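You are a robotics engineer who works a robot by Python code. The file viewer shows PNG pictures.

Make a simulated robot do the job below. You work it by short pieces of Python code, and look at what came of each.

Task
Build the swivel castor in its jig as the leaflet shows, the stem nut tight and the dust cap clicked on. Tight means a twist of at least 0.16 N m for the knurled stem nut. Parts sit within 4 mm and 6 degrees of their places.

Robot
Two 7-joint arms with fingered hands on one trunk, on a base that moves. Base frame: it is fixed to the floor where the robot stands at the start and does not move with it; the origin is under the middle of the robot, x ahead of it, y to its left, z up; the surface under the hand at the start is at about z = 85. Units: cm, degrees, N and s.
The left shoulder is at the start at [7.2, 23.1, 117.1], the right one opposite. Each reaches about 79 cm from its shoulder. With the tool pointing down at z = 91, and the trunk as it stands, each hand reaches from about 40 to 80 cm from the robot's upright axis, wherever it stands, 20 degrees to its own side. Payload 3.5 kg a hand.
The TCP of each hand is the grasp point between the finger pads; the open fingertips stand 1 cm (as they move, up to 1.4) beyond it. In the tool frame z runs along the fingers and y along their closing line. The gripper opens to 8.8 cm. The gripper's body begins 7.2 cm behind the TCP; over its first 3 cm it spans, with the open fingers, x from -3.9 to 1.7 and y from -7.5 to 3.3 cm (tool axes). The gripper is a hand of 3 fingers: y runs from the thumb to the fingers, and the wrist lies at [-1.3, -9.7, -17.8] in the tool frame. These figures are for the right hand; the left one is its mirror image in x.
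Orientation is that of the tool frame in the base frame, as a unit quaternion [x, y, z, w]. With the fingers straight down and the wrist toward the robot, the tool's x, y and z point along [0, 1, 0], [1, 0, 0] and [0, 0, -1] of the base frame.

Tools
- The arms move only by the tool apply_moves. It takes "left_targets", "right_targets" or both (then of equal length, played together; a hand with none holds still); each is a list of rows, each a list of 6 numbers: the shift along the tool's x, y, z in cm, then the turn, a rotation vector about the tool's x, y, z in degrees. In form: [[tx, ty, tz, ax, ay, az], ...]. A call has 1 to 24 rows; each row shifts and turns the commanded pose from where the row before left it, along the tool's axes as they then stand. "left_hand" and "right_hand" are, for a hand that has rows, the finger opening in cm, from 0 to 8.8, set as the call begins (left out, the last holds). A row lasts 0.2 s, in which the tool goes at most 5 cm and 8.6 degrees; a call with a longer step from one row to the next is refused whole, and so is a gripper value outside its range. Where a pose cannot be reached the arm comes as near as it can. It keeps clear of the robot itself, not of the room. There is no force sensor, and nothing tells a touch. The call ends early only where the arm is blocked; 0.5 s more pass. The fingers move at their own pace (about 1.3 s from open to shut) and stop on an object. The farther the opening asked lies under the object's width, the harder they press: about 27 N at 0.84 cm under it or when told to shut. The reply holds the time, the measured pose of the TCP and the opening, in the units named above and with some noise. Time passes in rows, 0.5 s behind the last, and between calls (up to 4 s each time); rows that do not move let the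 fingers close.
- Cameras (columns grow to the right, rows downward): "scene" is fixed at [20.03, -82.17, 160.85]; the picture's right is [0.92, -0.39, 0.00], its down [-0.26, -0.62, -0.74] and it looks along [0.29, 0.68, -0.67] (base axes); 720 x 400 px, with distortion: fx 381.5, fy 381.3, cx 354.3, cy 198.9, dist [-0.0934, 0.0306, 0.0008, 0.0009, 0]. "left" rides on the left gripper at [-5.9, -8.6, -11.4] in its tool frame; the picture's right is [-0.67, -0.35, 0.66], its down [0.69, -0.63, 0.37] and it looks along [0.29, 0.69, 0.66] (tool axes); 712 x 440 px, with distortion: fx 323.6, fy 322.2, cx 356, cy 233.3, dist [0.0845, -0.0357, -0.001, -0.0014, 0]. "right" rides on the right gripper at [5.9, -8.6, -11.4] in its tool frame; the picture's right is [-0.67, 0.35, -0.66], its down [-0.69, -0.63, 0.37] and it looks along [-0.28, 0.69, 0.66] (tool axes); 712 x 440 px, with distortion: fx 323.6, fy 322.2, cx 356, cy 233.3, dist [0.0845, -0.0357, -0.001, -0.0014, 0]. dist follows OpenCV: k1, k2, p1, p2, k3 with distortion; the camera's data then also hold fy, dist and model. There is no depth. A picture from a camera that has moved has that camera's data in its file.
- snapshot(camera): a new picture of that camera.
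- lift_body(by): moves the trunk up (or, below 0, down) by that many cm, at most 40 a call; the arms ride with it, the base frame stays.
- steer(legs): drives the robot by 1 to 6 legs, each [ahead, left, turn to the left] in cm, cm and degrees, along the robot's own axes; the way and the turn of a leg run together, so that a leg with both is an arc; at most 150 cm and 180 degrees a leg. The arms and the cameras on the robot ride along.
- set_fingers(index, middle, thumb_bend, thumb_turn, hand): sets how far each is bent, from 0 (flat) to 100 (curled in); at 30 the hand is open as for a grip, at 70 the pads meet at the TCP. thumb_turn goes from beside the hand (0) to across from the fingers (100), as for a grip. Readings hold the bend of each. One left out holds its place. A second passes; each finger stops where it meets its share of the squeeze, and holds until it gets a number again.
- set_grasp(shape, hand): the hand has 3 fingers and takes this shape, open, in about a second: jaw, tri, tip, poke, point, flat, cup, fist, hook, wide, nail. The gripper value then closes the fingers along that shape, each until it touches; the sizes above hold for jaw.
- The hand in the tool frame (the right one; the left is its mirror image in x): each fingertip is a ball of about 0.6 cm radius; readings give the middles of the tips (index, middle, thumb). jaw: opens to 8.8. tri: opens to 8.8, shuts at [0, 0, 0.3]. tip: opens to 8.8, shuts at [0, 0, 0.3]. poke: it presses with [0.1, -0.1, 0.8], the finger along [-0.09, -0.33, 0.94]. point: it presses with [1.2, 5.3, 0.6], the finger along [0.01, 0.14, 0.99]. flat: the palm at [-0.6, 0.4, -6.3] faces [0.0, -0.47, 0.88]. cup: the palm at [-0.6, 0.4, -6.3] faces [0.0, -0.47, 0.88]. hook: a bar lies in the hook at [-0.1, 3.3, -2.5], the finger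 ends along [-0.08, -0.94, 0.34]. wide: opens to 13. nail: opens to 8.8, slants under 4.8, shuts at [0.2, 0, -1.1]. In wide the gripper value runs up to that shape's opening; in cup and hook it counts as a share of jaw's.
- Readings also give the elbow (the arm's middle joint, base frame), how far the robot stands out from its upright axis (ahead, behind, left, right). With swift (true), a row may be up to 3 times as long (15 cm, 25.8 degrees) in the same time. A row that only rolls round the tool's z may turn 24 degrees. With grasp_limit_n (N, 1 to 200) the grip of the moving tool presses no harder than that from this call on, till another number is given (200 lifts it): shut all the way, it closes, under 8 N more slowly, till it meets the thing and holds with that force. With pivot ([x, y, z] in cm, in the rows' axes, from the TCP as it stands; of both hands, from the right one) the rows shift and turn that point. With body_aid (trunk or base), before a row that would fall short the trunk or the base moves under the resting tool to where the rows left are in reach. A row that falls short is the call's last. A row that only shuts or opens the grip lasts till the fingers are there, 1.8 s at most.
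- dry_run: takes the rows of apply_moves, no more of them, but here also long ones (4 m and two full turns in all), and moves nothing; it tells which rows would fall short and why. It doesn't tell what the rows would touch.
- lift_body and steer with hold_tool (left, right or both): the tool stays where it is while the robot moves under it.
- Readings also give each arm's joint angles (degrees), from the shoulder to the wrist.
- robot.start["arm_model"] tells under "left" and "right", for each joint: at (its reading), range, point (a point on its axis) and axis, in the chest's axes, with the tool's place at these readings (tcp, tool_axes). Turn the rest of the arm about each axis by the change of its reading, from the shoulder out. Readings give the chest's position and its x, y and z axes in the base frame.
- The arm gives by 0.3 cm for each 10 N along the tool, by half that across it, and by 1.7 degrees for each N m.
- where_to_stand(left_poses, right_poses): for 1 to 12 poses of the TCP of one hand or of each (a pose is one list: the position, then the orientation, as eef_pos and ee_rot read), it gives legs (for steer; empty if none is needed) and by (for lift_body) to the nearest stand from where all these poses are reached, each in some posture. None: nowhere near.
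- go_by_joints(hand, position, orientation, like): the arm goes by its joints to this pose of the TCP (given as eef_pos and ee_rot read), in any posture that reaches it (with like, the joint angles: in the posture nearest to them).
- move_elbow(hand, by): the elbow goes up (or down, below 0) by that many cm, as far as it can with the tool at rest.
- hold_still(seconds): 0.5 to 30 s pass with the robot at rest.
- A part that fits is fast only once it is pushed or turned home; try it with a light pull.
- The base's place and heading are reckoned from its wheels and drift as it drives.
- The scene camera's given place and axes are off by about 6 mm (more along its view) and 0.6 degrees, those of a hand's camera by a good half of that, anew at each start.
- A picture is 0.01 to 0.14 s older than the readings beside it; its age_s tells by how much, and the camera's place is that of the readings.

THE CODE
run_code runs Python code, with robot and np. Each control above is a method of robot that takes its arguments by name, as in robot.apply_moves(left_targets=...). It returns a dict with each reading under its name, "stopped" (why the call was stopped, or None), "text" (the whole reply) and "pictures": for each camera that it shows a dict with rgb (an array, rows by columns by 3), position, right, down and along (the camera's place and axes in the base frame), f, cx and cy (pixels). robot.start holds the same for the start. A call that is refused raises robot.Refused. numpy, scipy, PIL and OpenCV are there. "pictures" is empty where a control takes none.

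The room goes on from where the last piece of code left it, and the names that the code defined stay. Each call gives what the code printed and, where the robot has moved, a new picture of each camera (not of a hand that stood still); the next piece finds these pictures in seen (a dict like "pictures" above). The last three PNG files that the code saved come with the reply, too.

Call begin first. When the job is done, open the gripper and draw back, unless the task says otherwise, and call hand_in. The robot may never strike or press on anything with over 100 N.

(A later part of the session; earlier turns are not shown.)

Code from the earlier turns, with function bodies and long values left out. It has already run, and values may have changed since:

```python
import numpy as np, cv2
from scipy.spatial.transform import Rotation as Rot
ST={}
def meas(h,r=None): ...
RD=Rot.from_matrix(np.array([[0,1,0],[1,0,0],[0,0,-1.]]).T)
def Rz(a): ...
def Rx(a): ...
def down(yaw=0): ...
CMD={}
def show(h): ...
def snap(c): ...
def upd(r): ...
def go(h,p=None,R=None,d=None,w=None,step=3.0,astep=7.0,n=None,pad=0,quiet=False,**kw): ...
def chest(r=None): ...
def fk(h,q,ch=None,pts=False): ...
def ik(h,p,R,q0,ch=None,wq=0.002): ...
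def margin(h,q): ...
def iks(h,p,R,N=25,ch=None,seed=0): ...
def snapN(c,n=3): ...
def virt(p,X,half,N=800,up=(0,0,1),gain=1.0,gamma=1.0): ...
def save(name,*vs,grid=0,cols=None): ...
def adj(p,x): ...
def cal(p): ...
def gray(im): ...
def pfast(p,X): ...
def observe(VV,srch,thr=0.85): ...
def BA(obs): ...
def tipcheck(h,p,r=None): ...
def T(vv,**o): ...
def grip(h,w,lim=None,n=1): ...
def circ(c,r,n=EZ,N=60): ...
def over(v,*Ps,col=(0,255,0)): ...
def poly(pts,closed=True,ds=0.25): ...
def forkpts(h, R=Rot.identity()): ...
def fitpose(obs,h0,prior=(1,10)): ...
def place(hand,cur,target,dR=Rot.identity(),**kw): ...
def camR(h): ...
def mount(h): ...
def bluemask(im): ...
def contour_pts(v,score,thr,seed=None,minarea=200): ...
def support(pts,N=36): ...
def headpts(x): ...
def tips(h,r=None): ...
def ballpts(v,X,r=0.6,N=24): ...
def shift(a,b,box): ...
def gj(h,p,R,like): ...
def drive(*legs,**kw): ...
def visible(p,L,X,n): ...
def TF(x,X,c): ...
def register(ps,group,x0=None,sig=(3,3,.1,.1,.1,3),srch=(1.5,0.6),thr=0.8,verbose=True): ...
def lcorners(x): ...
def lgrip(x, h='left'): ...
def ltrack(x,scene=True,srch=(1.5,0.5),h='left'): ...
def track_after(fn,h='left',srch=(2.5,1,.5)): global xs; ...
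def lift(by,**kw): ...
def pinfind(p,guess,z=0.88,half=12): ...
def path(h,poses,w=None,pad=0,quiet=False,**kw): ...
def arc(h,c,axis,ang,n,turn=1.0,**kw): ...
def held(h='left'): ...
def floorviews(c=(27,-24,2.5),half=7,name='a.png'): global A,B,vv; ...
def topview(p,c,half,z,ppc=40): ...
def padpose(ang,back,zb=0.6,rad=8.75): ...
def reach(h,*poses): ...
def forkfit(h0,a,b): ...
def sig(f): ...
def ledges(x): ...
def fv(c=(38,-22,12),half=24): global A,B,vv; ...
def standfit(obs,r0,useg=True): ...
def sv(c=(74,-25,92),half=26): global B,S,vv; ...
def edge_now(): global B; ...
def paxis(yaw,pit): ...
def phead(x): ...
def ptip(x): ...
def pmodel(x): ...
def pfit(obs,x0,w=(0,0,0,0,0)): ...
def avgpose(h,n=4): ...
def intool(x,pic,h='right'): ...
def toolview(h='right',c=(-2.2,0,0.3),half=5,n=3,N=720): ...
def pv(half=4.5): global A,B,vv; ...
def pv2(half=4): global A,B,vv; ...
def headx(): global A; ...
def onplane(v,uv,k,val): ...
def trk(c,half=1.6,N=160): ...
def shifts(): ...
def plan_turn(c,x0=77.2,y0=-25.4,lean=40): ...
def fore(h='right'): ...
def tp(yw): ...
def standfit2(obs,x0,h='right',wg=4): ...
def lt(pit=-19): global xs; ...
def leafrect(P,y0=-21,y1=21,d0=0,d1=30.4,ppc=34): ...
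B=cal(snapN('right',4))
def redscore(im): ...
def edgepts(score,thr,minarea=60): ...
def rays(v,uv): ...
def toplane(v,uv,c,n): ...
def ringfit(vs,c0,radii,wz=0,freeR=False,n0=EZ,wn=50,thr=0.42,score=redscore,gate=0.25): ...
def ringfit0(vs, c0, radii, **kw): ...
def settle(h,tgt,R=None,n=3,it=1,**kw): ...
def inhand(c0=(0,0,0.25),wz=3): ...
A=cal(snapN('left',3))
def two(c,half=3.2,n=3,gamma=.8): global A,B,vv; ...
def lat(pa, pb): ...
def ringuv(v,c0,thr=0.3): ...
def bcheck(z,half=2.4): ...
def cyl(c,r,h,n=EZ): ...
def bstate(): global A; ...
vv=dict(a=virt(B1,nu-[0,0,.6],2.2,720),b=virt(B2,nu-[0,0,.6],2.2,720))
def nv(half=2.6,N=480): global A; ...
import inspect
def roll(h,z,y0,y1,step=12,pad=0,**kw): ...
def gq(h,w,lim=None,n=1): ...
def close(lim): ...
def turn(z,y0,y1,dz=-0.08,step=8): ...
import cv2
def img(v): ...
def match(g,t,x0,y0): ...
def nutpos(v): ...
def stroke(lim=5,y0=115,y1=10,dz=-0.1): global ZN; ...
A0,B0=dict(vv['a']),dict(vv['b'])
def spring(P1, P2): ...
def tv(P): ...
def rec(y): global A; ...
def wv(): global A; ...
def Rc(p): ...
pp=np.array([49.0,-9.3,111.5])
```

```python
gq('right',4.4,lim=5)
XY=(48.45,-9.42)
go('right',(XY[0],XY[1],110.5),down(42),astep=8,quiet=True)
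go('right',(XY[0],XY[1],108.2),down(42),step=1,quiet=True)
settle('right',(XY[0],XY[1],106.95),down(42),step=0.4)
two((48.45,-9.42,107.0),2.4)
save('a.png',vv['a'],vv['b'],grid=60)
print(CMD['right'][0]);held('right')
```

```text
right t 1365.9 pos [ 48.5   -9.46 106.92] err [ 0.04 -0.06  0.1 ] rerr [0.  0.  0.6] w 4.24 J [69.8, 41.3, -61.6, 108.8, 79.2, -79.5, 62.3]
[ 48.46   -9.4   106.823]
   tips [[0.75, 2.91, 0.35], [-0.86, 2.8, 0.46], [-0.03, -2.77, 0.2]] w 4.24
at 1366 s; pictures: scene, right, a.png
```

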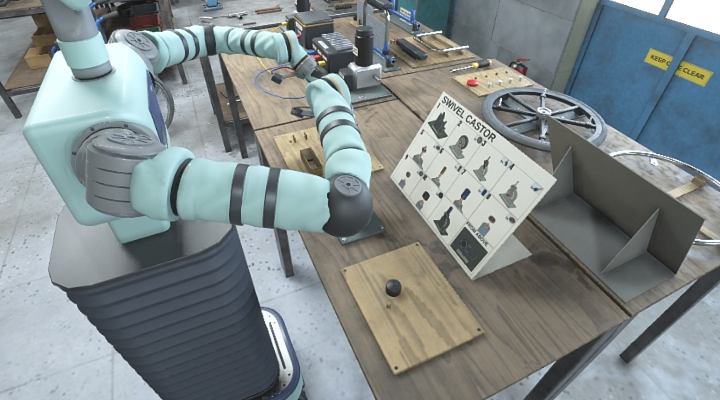

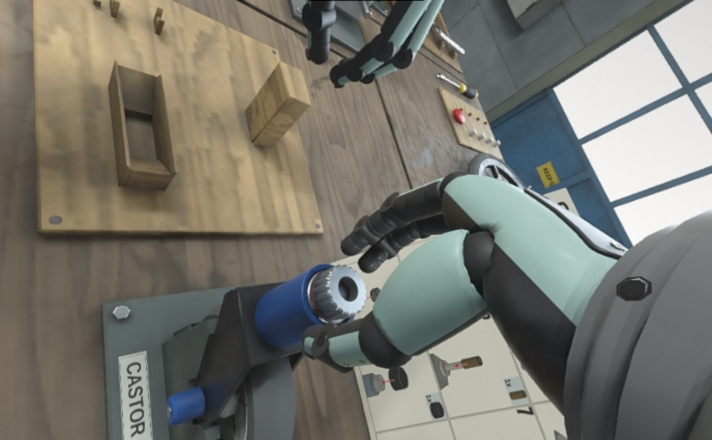

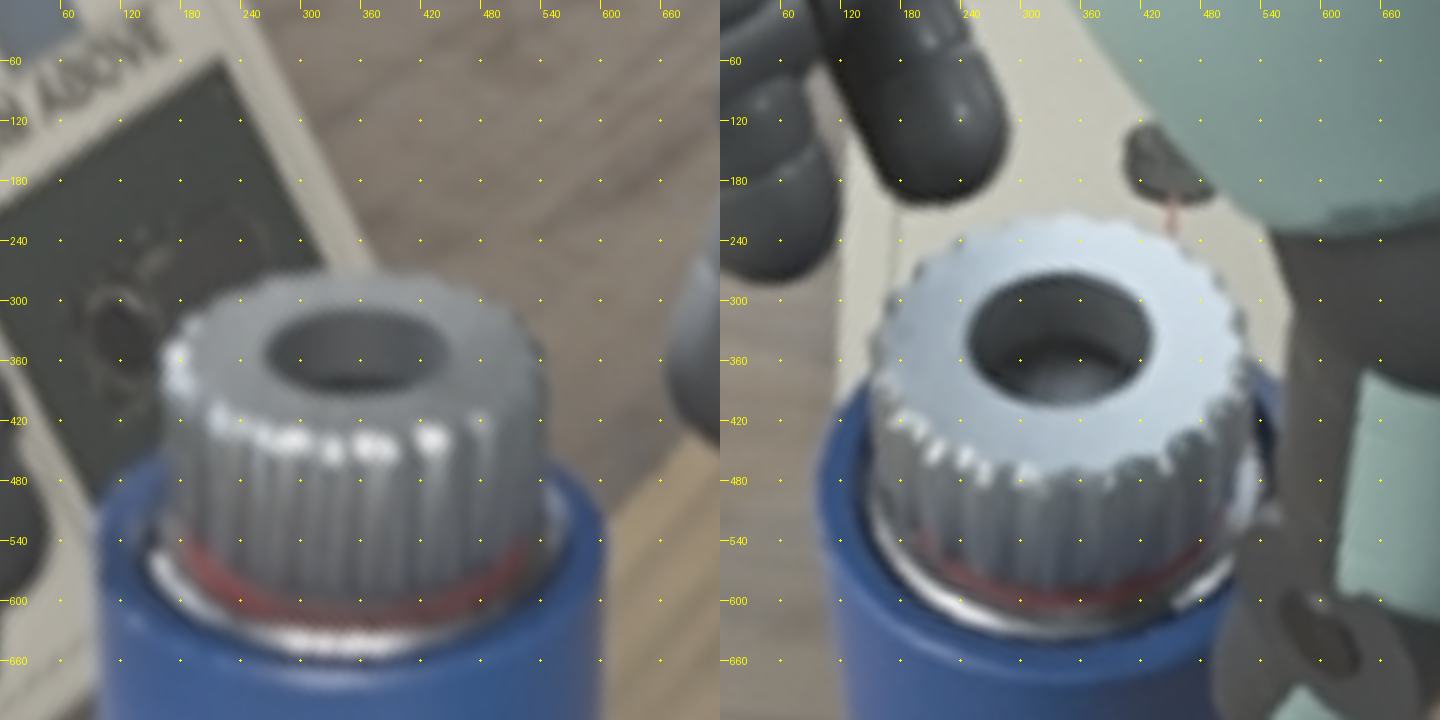

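```python
c_,e_=T(vv,a=(357,351),b=(341,338));p,R=meas('right');print(c_,e_,R.inv().apply(c_-p))
off=R.inv().apply(c_-p)
```

```text
[ 48.43  -9.29 107.16] [5.5, 5.5] [ 0.173  0.064 -0.24 ]
at 1366 s; pictures: none, as the robot has not moved
```

```python
V=[];PR=[]
def rec(y):
    global A
    A=cal(snapN('left',2));P=cal(snapN('right',3));PR.append(P)
    V.append((virt(A,(48.45,-9.4,106.6),1.9,320,gamma=.8),tv(P)))
    p,R=meas('right');print(y,np.round(p-CMD['right'][0],2),np.round((R*CMD['right'][1].inv()).as_rotvec(degrees=True),2),ST['r']['right_fingertips'],ST['r']['right_joint angles'][-1])
close(6);held('right')
gq('right',0,lim=200,n=3);rec(42)
pc=CMD['right'][0].copy()
for y in (39,36,33,30,27):
    go('right',pc-np.array([0,0,0.08]),down(y),astep=3.1,quiet=True);rec(y)
    t=np.array(ST['r']['right_fingertips'])
    if t[2,1]>-1.4 or t[0,1]<0.95 or t[1,1]<0.95: print('creeping');break
save('a.png',*[v[0] for v in V],*[v[1] for v in V],cols=len(V))
```

```text
tips [[0.73, 1.44, 0.4], [-0.77, 1.43, 0.28], [-0.05, -1.81, 0.18]] w 1.86
42 [ 0.03 -0.07  0.11] [0.   0.   0.61] [[0.95, 1.18, 0.38], [-0.74, 1.36, 0.4], [0.2, -1.61, 0.18]] 62.3
39 [-0.01  0.08  0.19] [-0.1   0.05  0.84] [[0.68, 1.24, 0.34], [-0.8, 1.45, 0.25], [-0.11, -1.7, 0.24]] 66.9
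36 [0.   0.03 0.18] [-0.15 -0.05  0.36] [[0.87, 0.97, 0.32], [-0.8, 1.45, 0.25], [-0.04, -1.61, 0.2]] 72.3
33 [-0.06 -0.06  0.3 ] [-0.01 -0.26  0.64] [[1.16, 0.98, 0.24], [-0.53, 1.41, 0.32], [-0.01, -1.58, 0.18]] 76.4
30 [-0.02 -0.03  0.29] [0.   0.   0.51] [[1.24, 0.81, 0.18], [-0.6, 1.48, 0.31], [-0.09, -1.59, 0.22]] 81.2
creeping
at 1372 s; pictures: scene, right, a.png
```

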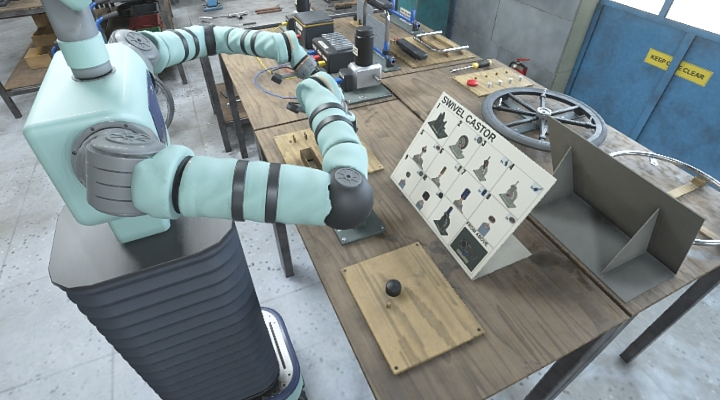

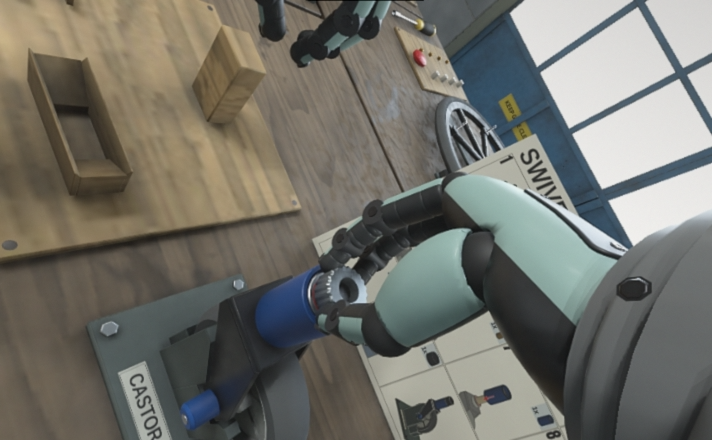

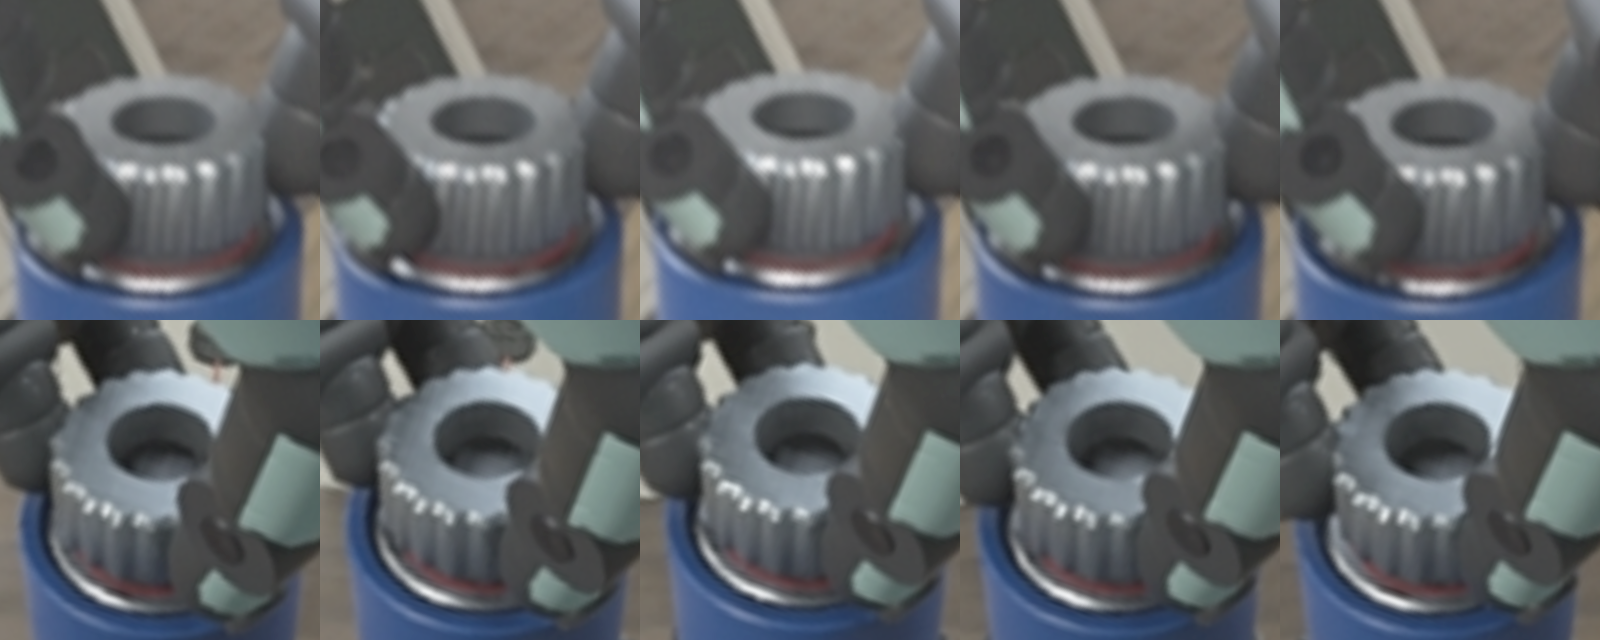

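```python
P1=cal(snapN('right',6));j1=ST['r']['right_joint angles'];pa,Ra=meas('right')
gq('right',4.4,n=3);P2=cal(snapN('right',6));j2=ST['r']['right_joint angles'];pb,Rb_=meas('right')
print(j1,j2,pb-pa,(Ra*Rb_.inv()).as_rotvec(degrees=True))
def spring2(P1,P2,box=(490,0,712,130)):
    g1=cv2.cvtColor(np.asarray(P1['rgb']).astype(np.uint8),cv2.COLOR_RGB2GRAY);g2=cv2.cvtColor(np.asarray(P2['rgb']).astype(np.uint8),cv2.COLOR_RGB2GRAY)
    m=np.zeros(g1.shape,np.uint8);m[box[1]+6:box[3],box[0]:box[2]-6]=255
    p=cv2.goodFeaturesToTrack(g1,100,0.03,6,mask=m);q,s,e=cv2.calcOpticalFlowPyrLK(g1,g2,p,None,winSize=(15,15),maxLevel=3)
    k=s.ravel()==1;p=p[k,0];q=q[k,0]
    a=rays(P1,p.astype(float));b=rays(P1,q.astype(float))
    az=np.degrees(np.arctan2(a[:,1],a[:,0])-np.arctan2(b[:,1],b[:,0]))
    el=np.degrees(np.arctan2(a[:,2],np.hypot(a[:,0],a[:,1]))-np.arctan2(b[:,2],np.hypot(b[:,0],b[:,1])))
    return 'yaw change %.3f (sd %.3f) elev %.3f n %d'%(np.median(az),az.std(),np.median(el),len(az))
print(spring2(P1,P2));print(spring(P1,P2))
for i in range(1,len(PR)): print(spring2(PR[i-1],PR[i]))
v=nv();print(nutpos(v))
save('a.png',A0,virt(A,(47.5,-11,97),10,720,gamma=.8),grid=60)
```

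```text
[71.6, 39.8, -63.9, 110.6, 75.6, -87.5, 81.2] [71.5, 39.9, -63.9, 110.7, 75.6, -87.6, 81.3] [-0.07 -0.06 -0.01] [0.156 0.043 0.099]
yaw change -0.117 (sd 0.015) elev -0.020 n 17
(array([-0.02,  0.07, -0.09]), np.int64(176), 0.062)
yaw change -2.901 (sd 0.563) elev -0.079 n 26
yaw change -3.347 (sd 0.813) elev 0.127 n 9
yaw change -2.557 (sd 5.525) elev 0.028 n 19
yaw change -3.132 (sd 0.167) elev -0.045 n 23
((np.float32(26.5), np.float32(69.7), 0.97), (np.float32(23.5), np.float32(13.1), 0.92))
at 1374 s; pictures: scene, right, a.png
```

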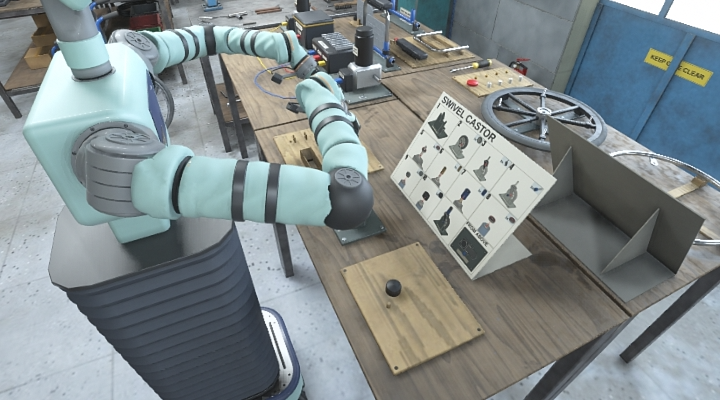

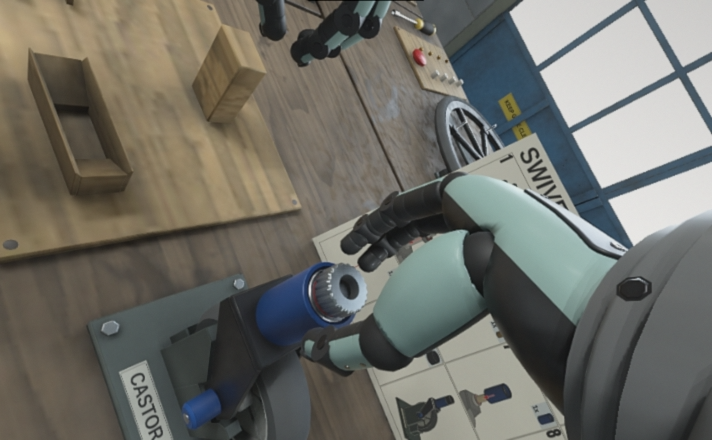

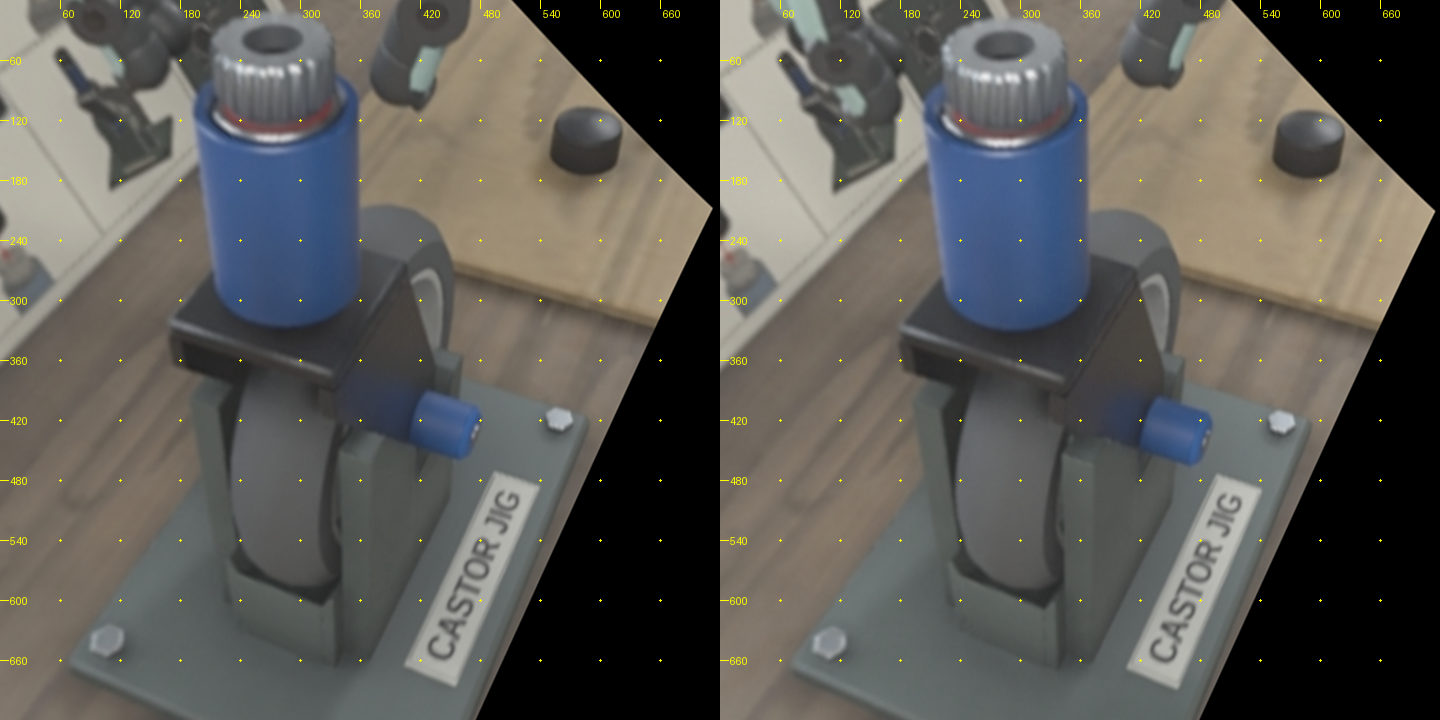

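```python
go('right',(48.45,-9.42,111),down(30),step=1.0,quiet=True)
pp=np.array([48,-20,113]);assert reach('right',(pp,down(60)))
go('right',pp,down(60))
V=[]
for sh in ('tip','jaw'):
    upd(robot.set_grasp(shape=sh,hand='right'));gq('right',2.5,lim=10,n=3);print(sh,ST['r']['right_fingertips'],ST['r']['right_bend'])
    A=cal(snapN('left',2));p,R=meas('right');V.append(virt(A,p+np.array([0,0,2]),7,480));V.append(toolview(N=480,half=6))
save('a.png',*V,cols=4)
```

```text
right t 1377.1 pos [ 47.92 -20.02 113.26] err [-0.08 -0.02  0.26] rerr [ 0.2 -0.1  0.6] w 4.45 J [65.3, 59.8, -48.6, 111.3, 107.4, -76.9, 24.7]
tip [[0.04, 1.76, 0.3], [-0.74, -0.26, -3.93], [0.06, -1.92, 0.28]] [59.0, 93.0, 58.0, 100.0]
jaw [[0.54, 1.77, 0.3], [-0.91, 1.84, 0.28], [-0.02, -1.95, 0.25]] [59.0, 59.0, 59.0, 100.0]
at 1384 s; pictures: scene, right, a.png
```

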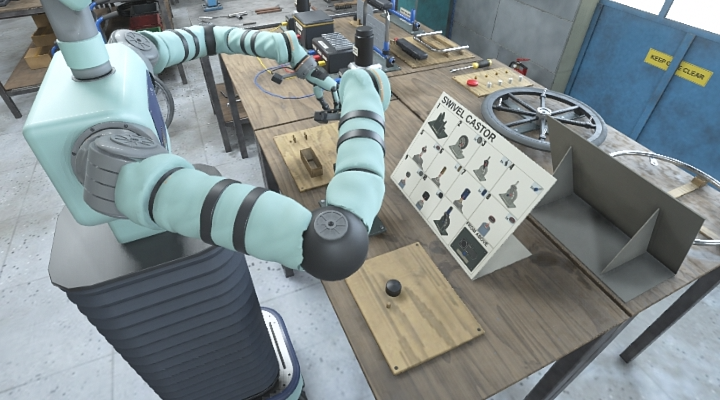

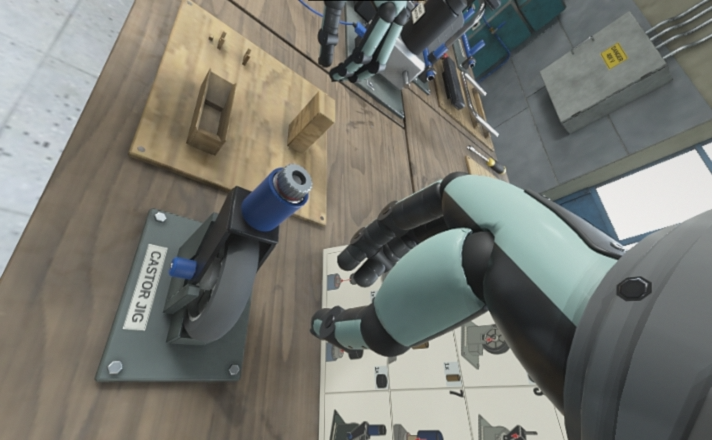

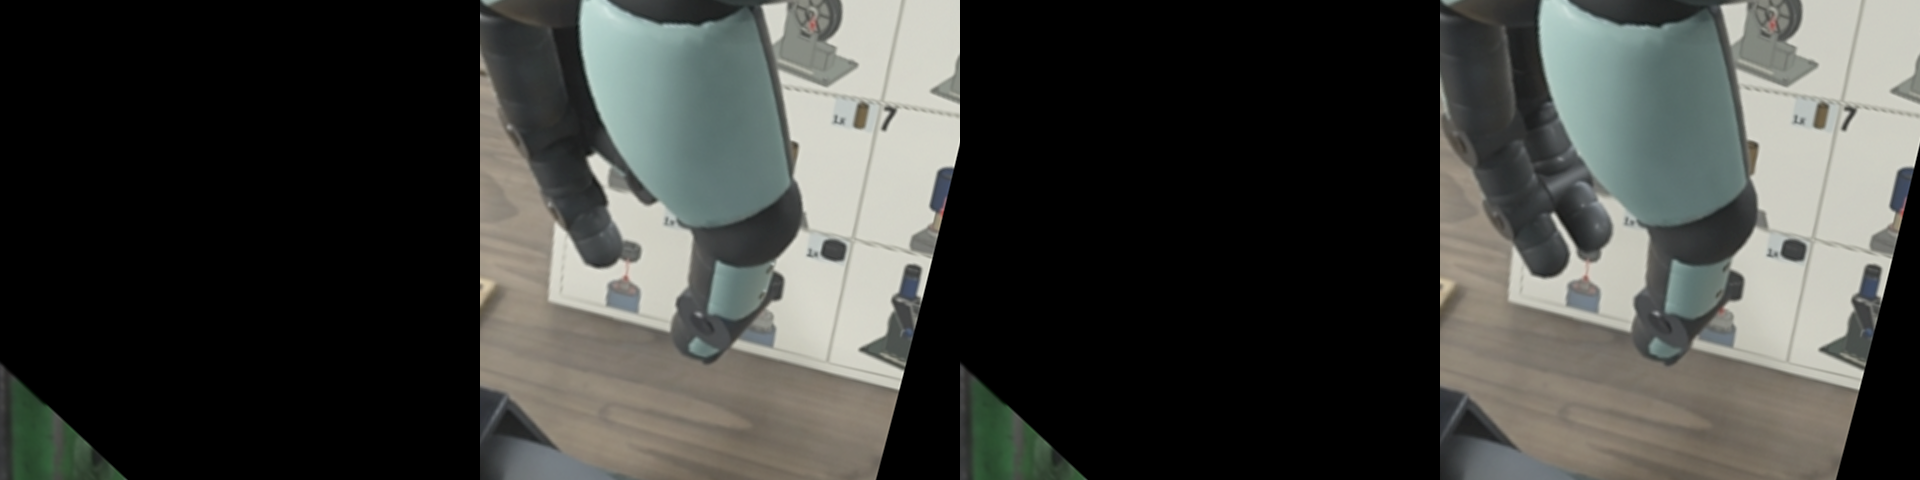

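```python
upd(robot.set_grasp(shape='tip',hand='right'));gq('right',5.0,lim=10,n=2)
def side(a,ph=0): return Rz(a-90)*Rx(90-ph)*RD
print(np.round(side(90).as_matrix(),2))
NC=np.array([48.45,-9.42,106.6])
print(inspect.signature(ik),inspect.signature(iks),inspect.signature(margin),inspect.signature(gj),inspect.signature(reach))
p1=np.array([47,-20,113]);
print(reach('right',(p1,down(0)),(p1,side(90,45)),(p1,side(90,0)),(NC+[0,-5,0],side(90)),(NC,side(90)),(NC,side(105)),(NC,side(55))))
```

```text
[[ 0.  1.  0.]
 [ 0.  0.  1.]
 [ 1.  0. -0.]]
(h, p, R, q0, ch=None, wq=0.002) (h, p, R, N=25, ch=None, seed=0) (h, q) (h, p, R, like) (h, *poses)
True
at 1386 s; pictures: scene, right
```

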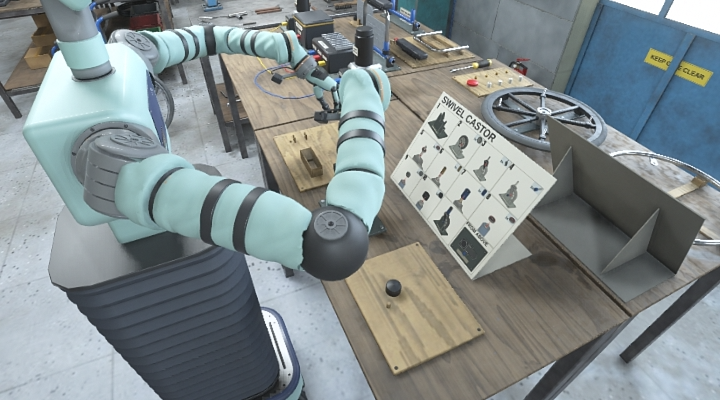

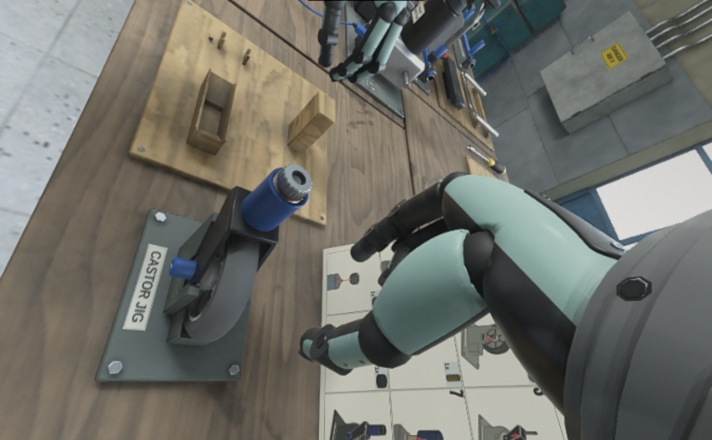

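```python
go('right',p1,down(15),quiet=True)
go('right',p1,side(95,45),quiet=True);print(ST['r']['right_elbow'])
go('right',p1,side(98,0));print(ST['r']['right_elbow'])
```

```text
[22.19, -57.6, 122.01]
right t 1392.3 pos [ 47.02 -20.12 113.06] err [ 0.02 -0.12  0.06] rerr [-0.3 -0.3  0.7] w 4.9 J [18.5, 48.0, -21.5, 110.1, 126.8, -32.6, 34.3]
[15.84, -53.77, 107.97]
at 1392 s; pictures: scene, right
```

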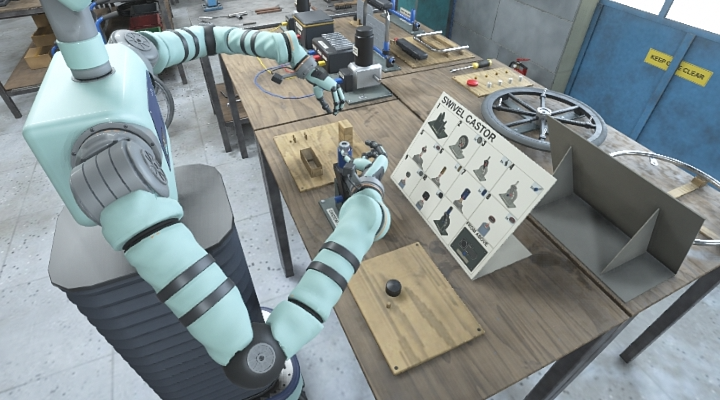

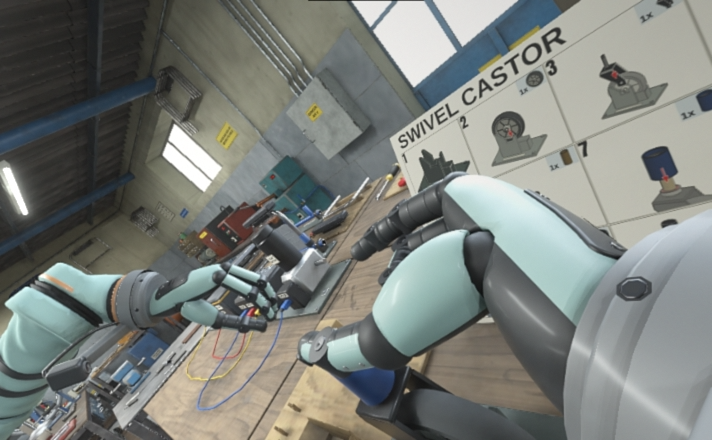

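```python
Ra=side(98,0);tz=Ra.apply([0,0,1])
assert reach('right',(NC-6*tz+[0,0,2],Ra),(NC-2.5*tz+[0,0,0.3],Ra))
go('right',NC-6*tz+[0,0,2],Ra,step=2,quiet=True)
go('right',NC-2.5*tz+[0,0,0.3],Ra,step=1)
two((48.45,-10.3,106.6),4.5)
save('a.png',vv['a'],vv['b'],grid=60);held('right')
```

```text
right t 1395.4 pos [ 48.79 -11.93 107.05] err [-0.01 -0.03  0.15] rerr [-0.3 -0.2  0.5] w 4.9 J [22.5, 33.9, -30.7, 100.3, 117.1, -27.7, 28.3]
   tips [[-0.01, 2.92, 0.44], [-0.66, -0.31, -4.01], [-0.02, -3.19, 0.22]] w 4.9
at 1395 s; pictures: scene, right, a.png
```

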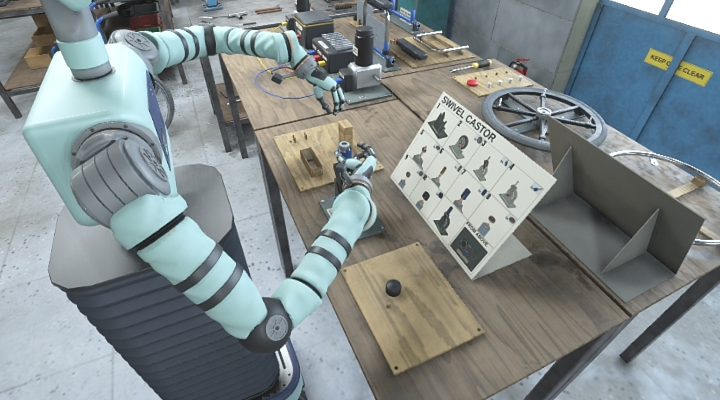

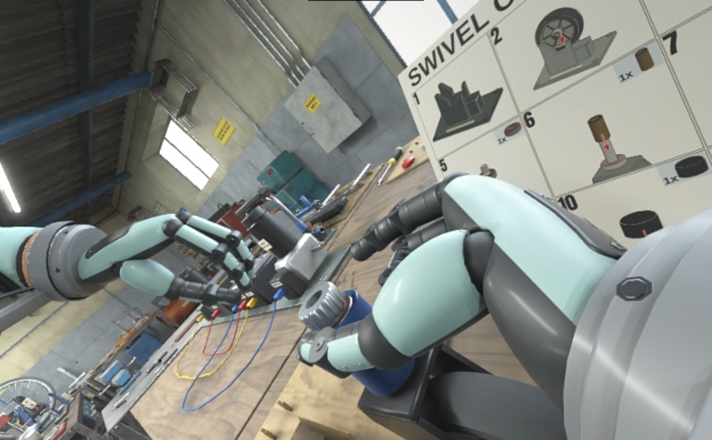

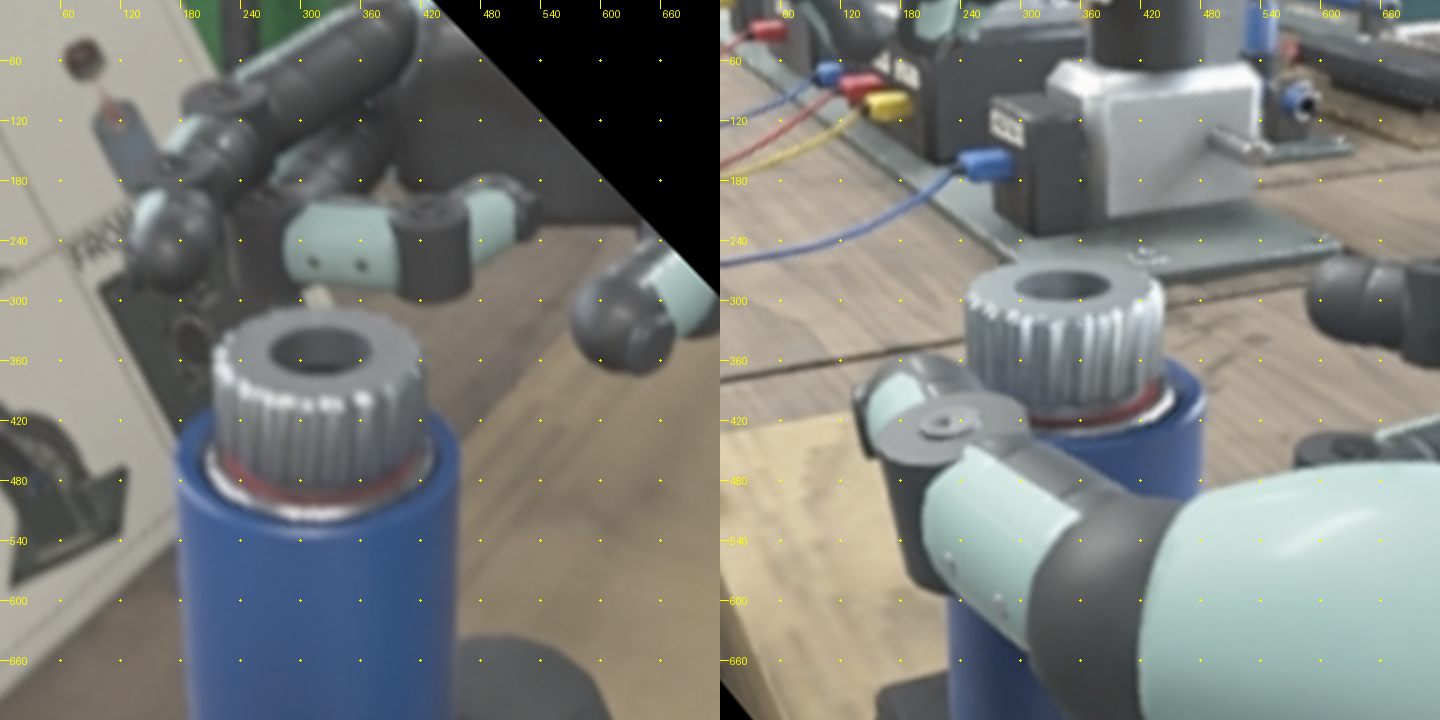

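```python
c_,e_=T(vv,a=(321,350),b=(343,285));p,R=meas('right');print(c_,e_,R.inv().apply(c_-p))
for nm,a_,b_ in (('index',(172,250),(630,298)),('thumb',(617,322),(200,400))):
    q_,e_=T(vv,a=a_,b=b_);print(nm,q_,e_,R.inv().apply(q_-p))
```

```text
[ 48.56  -9.4  107.22] [7.3, 6.8] [0.183 0.149 2.535]
index [ 51.81 -11.14 107.11] [6.6, 7.0] [0.054 3.104 0.332]
thumb [ 45.76 -11.89 107.13] [7.5, 8.8] [ 0.09  -2.99   0.489]
at 1395 s; pictures: none, as the robot has not moved
```

```python
ty=Ra.apply([0,1,0])
tg=p+2.25*tz-0.04*ty+np.array([0,0,-0.38]);print(tg)
settle('right',tg,Ra,step=0.5)
close(5);held('right');show('right')
two((48.5,-9.4,106.6),3.2)
save('a.png',vv['a'],vv['b'],grid=60)
```

```text
[ 48.437  -9.707 106.67 ]
right t 1398.1 pos [ 48.43  -9.67 106.75] err [ 0.09 -0.12  0.16] rerr [-0.3 -0.2  0.5] w 4.9 J [23.8, 32.4, -34.0, 100.3, 112.8, -24.0, 29.8]
   tips [[0.06, 1.47, 0.34], [-0.68, -0.27, -4.57], [0.01, -1.72, 0.25]] w 2.08
right t 1400.4 pos [ 48.46  -9.62 106.76] err [ 0.12 -0.07  0.17] rerr [-0.3 -0.2  0.5] w 2.08 J [23.8, 32.4, -34.0, 100.3, 112.7, -23.9, 29.9]
at 1400 s; pictures: scene, right, a.png
```

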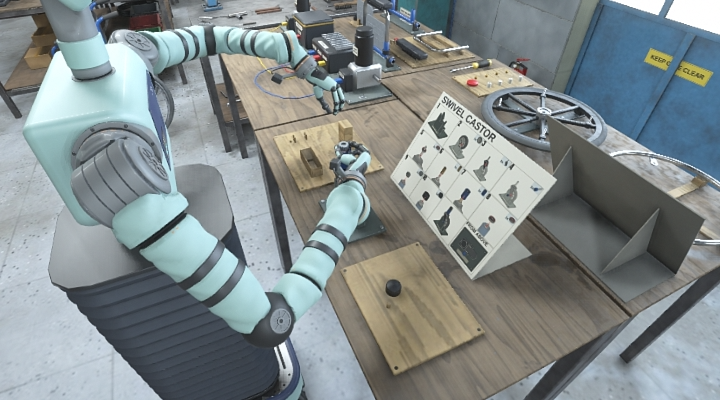

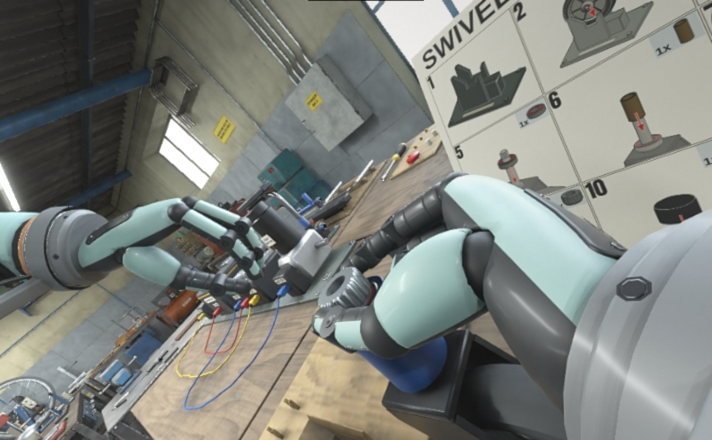

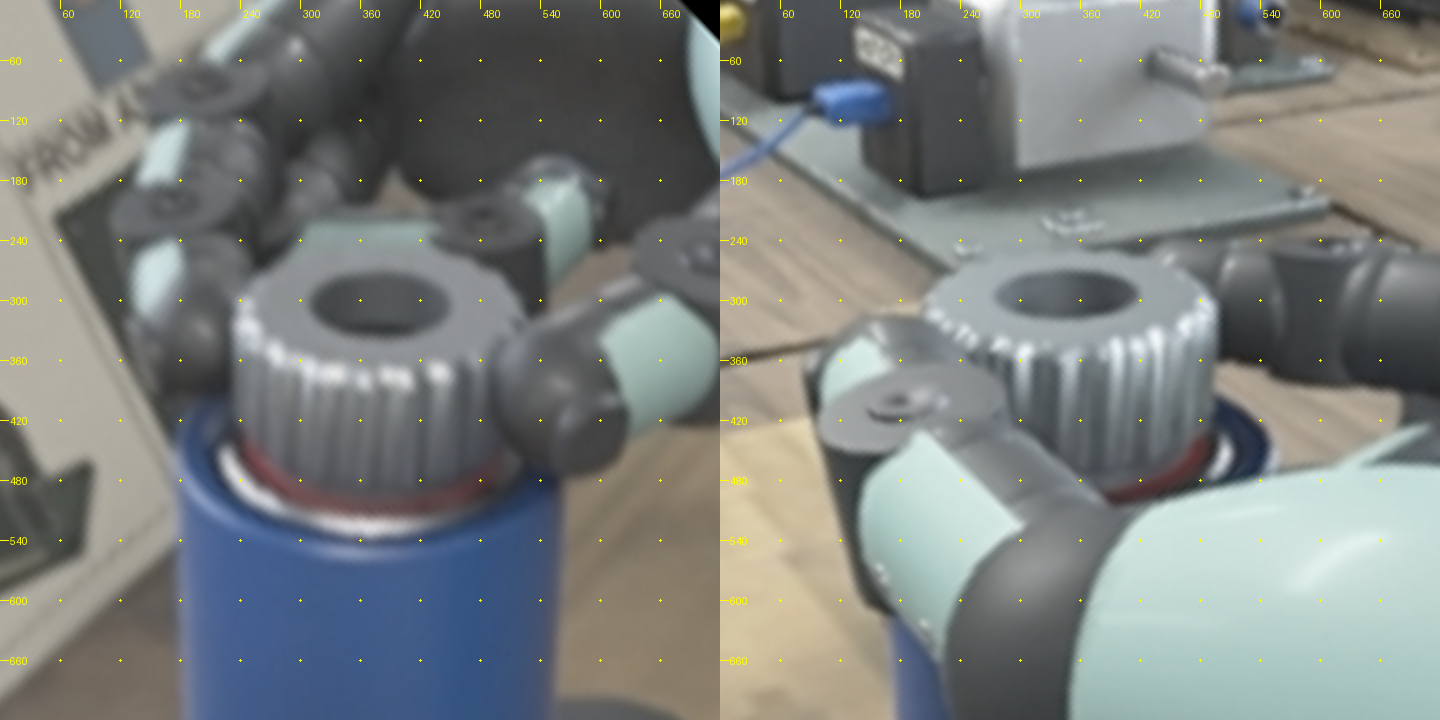

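```python
V=[];PR=[]
def rec(y):
    global A
    A=cal(snapN('left',2));P=cal(snapN('right',3));PR.append(P)
    V.append((virt(A,(48.5,-9.4,106.6),2.3,320,gamma=.8),virt(A,(47.5,-11,97),8,320,gamma=.8)))
    p,R=meas('right');print(y,np.round(p-CMD['right'][0],2),np.round((R*CMD['right'][1].inv()).as_rotvec(degrees=True),2),ST['r']['right_fingertips'][0],ST['r']['right_fingertips'][2])
gq('right',0,lim=16,n=3);rec(98)
piv=CMD['right'][0]+0.25*tz
def tw(a,dz=-0.05):
    R=side(a,0);go('right',piv-0.25*R.apply([0,0,1])+np.array([0,0,dz]),R,astep=3.1,quiet=True)
def okgrip():
    t=np.array(ST['r']['right_fingertips']);return t[0,1]-t[2,1]>2.65 and abs(t[0,0])<0.45 and abs(t[2,0])<0.45
for a in (95,92,89,86):
    if not okgrip(): print('creeping');break
    tw(a);rec(a)
save('a.png',*[v[0] for v in V],*[v[1] for v in V],cols=len(V))
```

```text
98 [ 0.12 -0.07  0.18] [-0.27 -0.19  0.54] [0.06, 1.47, 0.34] [0.02, -1.71, 0.18]
95 [0.04 0.   0.03] [-0.29  0.04  0.33] [0.09, 1.49, 0.4] [0.11, -1.63, 0.22]
92 [ 0.09 -0.02  0.04] [-0.34 -0.35  0.52] [0.09, 1.49, 0.4] [0.11, -1.63, 0.22]
89 [0.07 0.01 0.05] [-0.23 -0.23  0.77] [0.09, 1.49, 0.4] [0.07, -1.51, 0.22]
86 [0.06 0.01 0.01] [-0.18 -0.17  0.73] [0.09, 1.49, 0.4] [0.12, -1.45, 0.23]
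at 1404 s; pictures: scene, right, a.png
```

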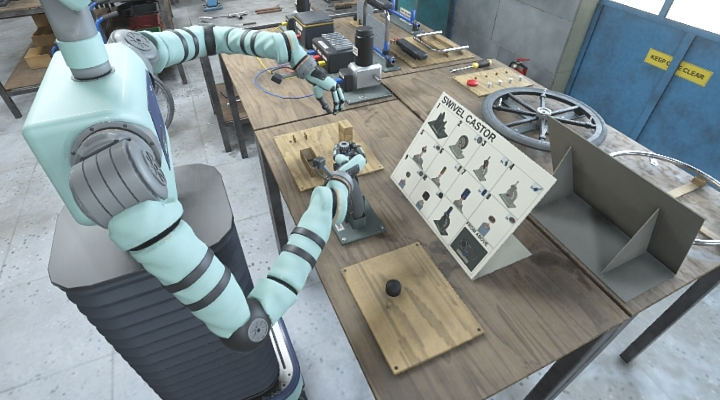

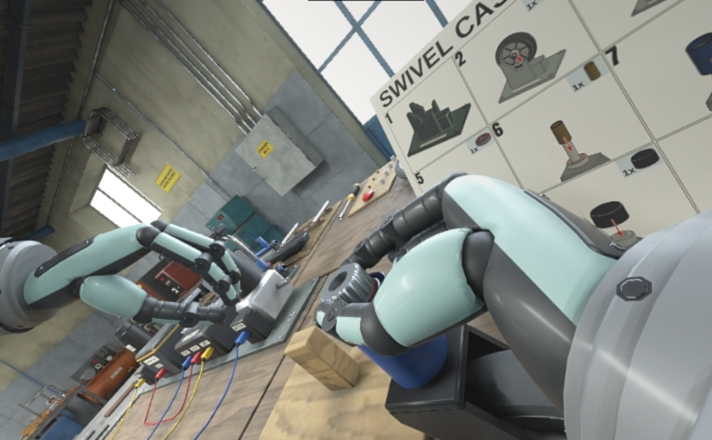

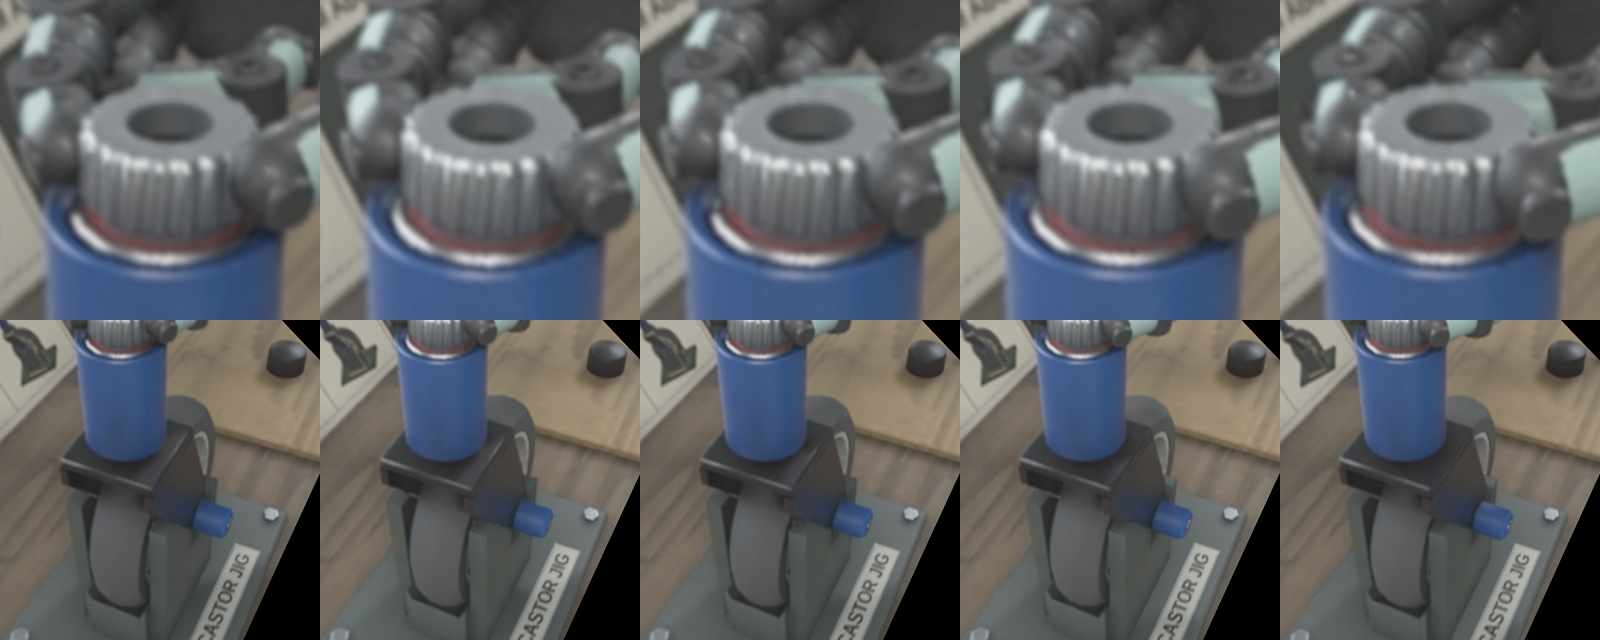

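```python
def spring3(P1,P2,mask):
    g1=cv2.cvtColor(np.asarray(P1['rgb']).astype(np.uint8),cv2.COLOR_RGB2GRAY);g2=cv2.cvtColor(np.asarray(P2['rgb']).astype(np.uint8),cv2.COLOR_RGB2GRAY)
    m=np.zeros(g1.shape,np.uint8);b=mask;m[b[1]:b[3],b[0]:b[2]]=255
    p=cv2.goodFeaturesToTrack(g1,150,0.02,6,mask=m);q,s,e=cv2.calcOpticalFlowPyrLK(g1,g2,p,None,winSize=(15,15),maxLevel=3)
    k=s.ravel()==1;p=p[k,0];q=q[k,0]
    a=rays(P1,p.astype(float));b=rays(P1,q.astype(float));a/=np.linalg.norm(a,axis=1)[:,None];b/=np.linalg.norm(b,axis=1)[:,None]
    k=np.ones(len(a),bool)
    for i in range(4):
        R,_=Rot.align_vectors(a[k],b[k]);d=np.linalg.norm(R.apply(b)-a,axis=1);k=d<max(2*np.median(d),1e-4)
    return np.round(R.as_rotvec(degrees=True),3),int(k.sum()),round(float(np.median(d))*57.3,3)
BX=(10,10,350,200)
for i in range(1,len(PR)): print(spring3(PR[i-1],PR[i],BX))
P1=cal(snapN('right',6));j1=ST['r']['right_joint angles']
gq('right',4.6,n=3);P2=cal(snapN('right',6));j2=ST['r']['right_joint angles']
print(j1,j2);print(spring3(P1,P2,BX));show('right')
two((48.5,-9.4,106.6),3.2)
save('a.png',vv['a'],vv['b'],grid=60)
```

```text
(array([ 0.031,  0.333, -2.929]), 60, 0.072)
(array([ 0.036,  0.076, -2.5  ]), 57, 0.097)
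(array([ 0.027, -0.341, -2.927]), 70, 0.175)
(array([ 0.033,  0.255, -3.014]), 66, 0.154)
[16.1, 25.8, -29.9, 107.6, 67.0, -19.5, 64.0] [15.8, 25.5, -29.6, 107.6, 66.6, -19.8, 64.2]
(array([ 0.069,  0.075, -0.28 ]), 60, 0.053)
right t 1405.8 pos [ 48.37  -9.6  106.61] err [ 0.08 -0.05  0.07] rerr [-0.2 -0.2  0.5] w 4.64 J [15.8, 25.5, -29.6, 107.6, 66.6, -19.8, 64.2]
at 1406 s; pictures: scene, right, a.png
```

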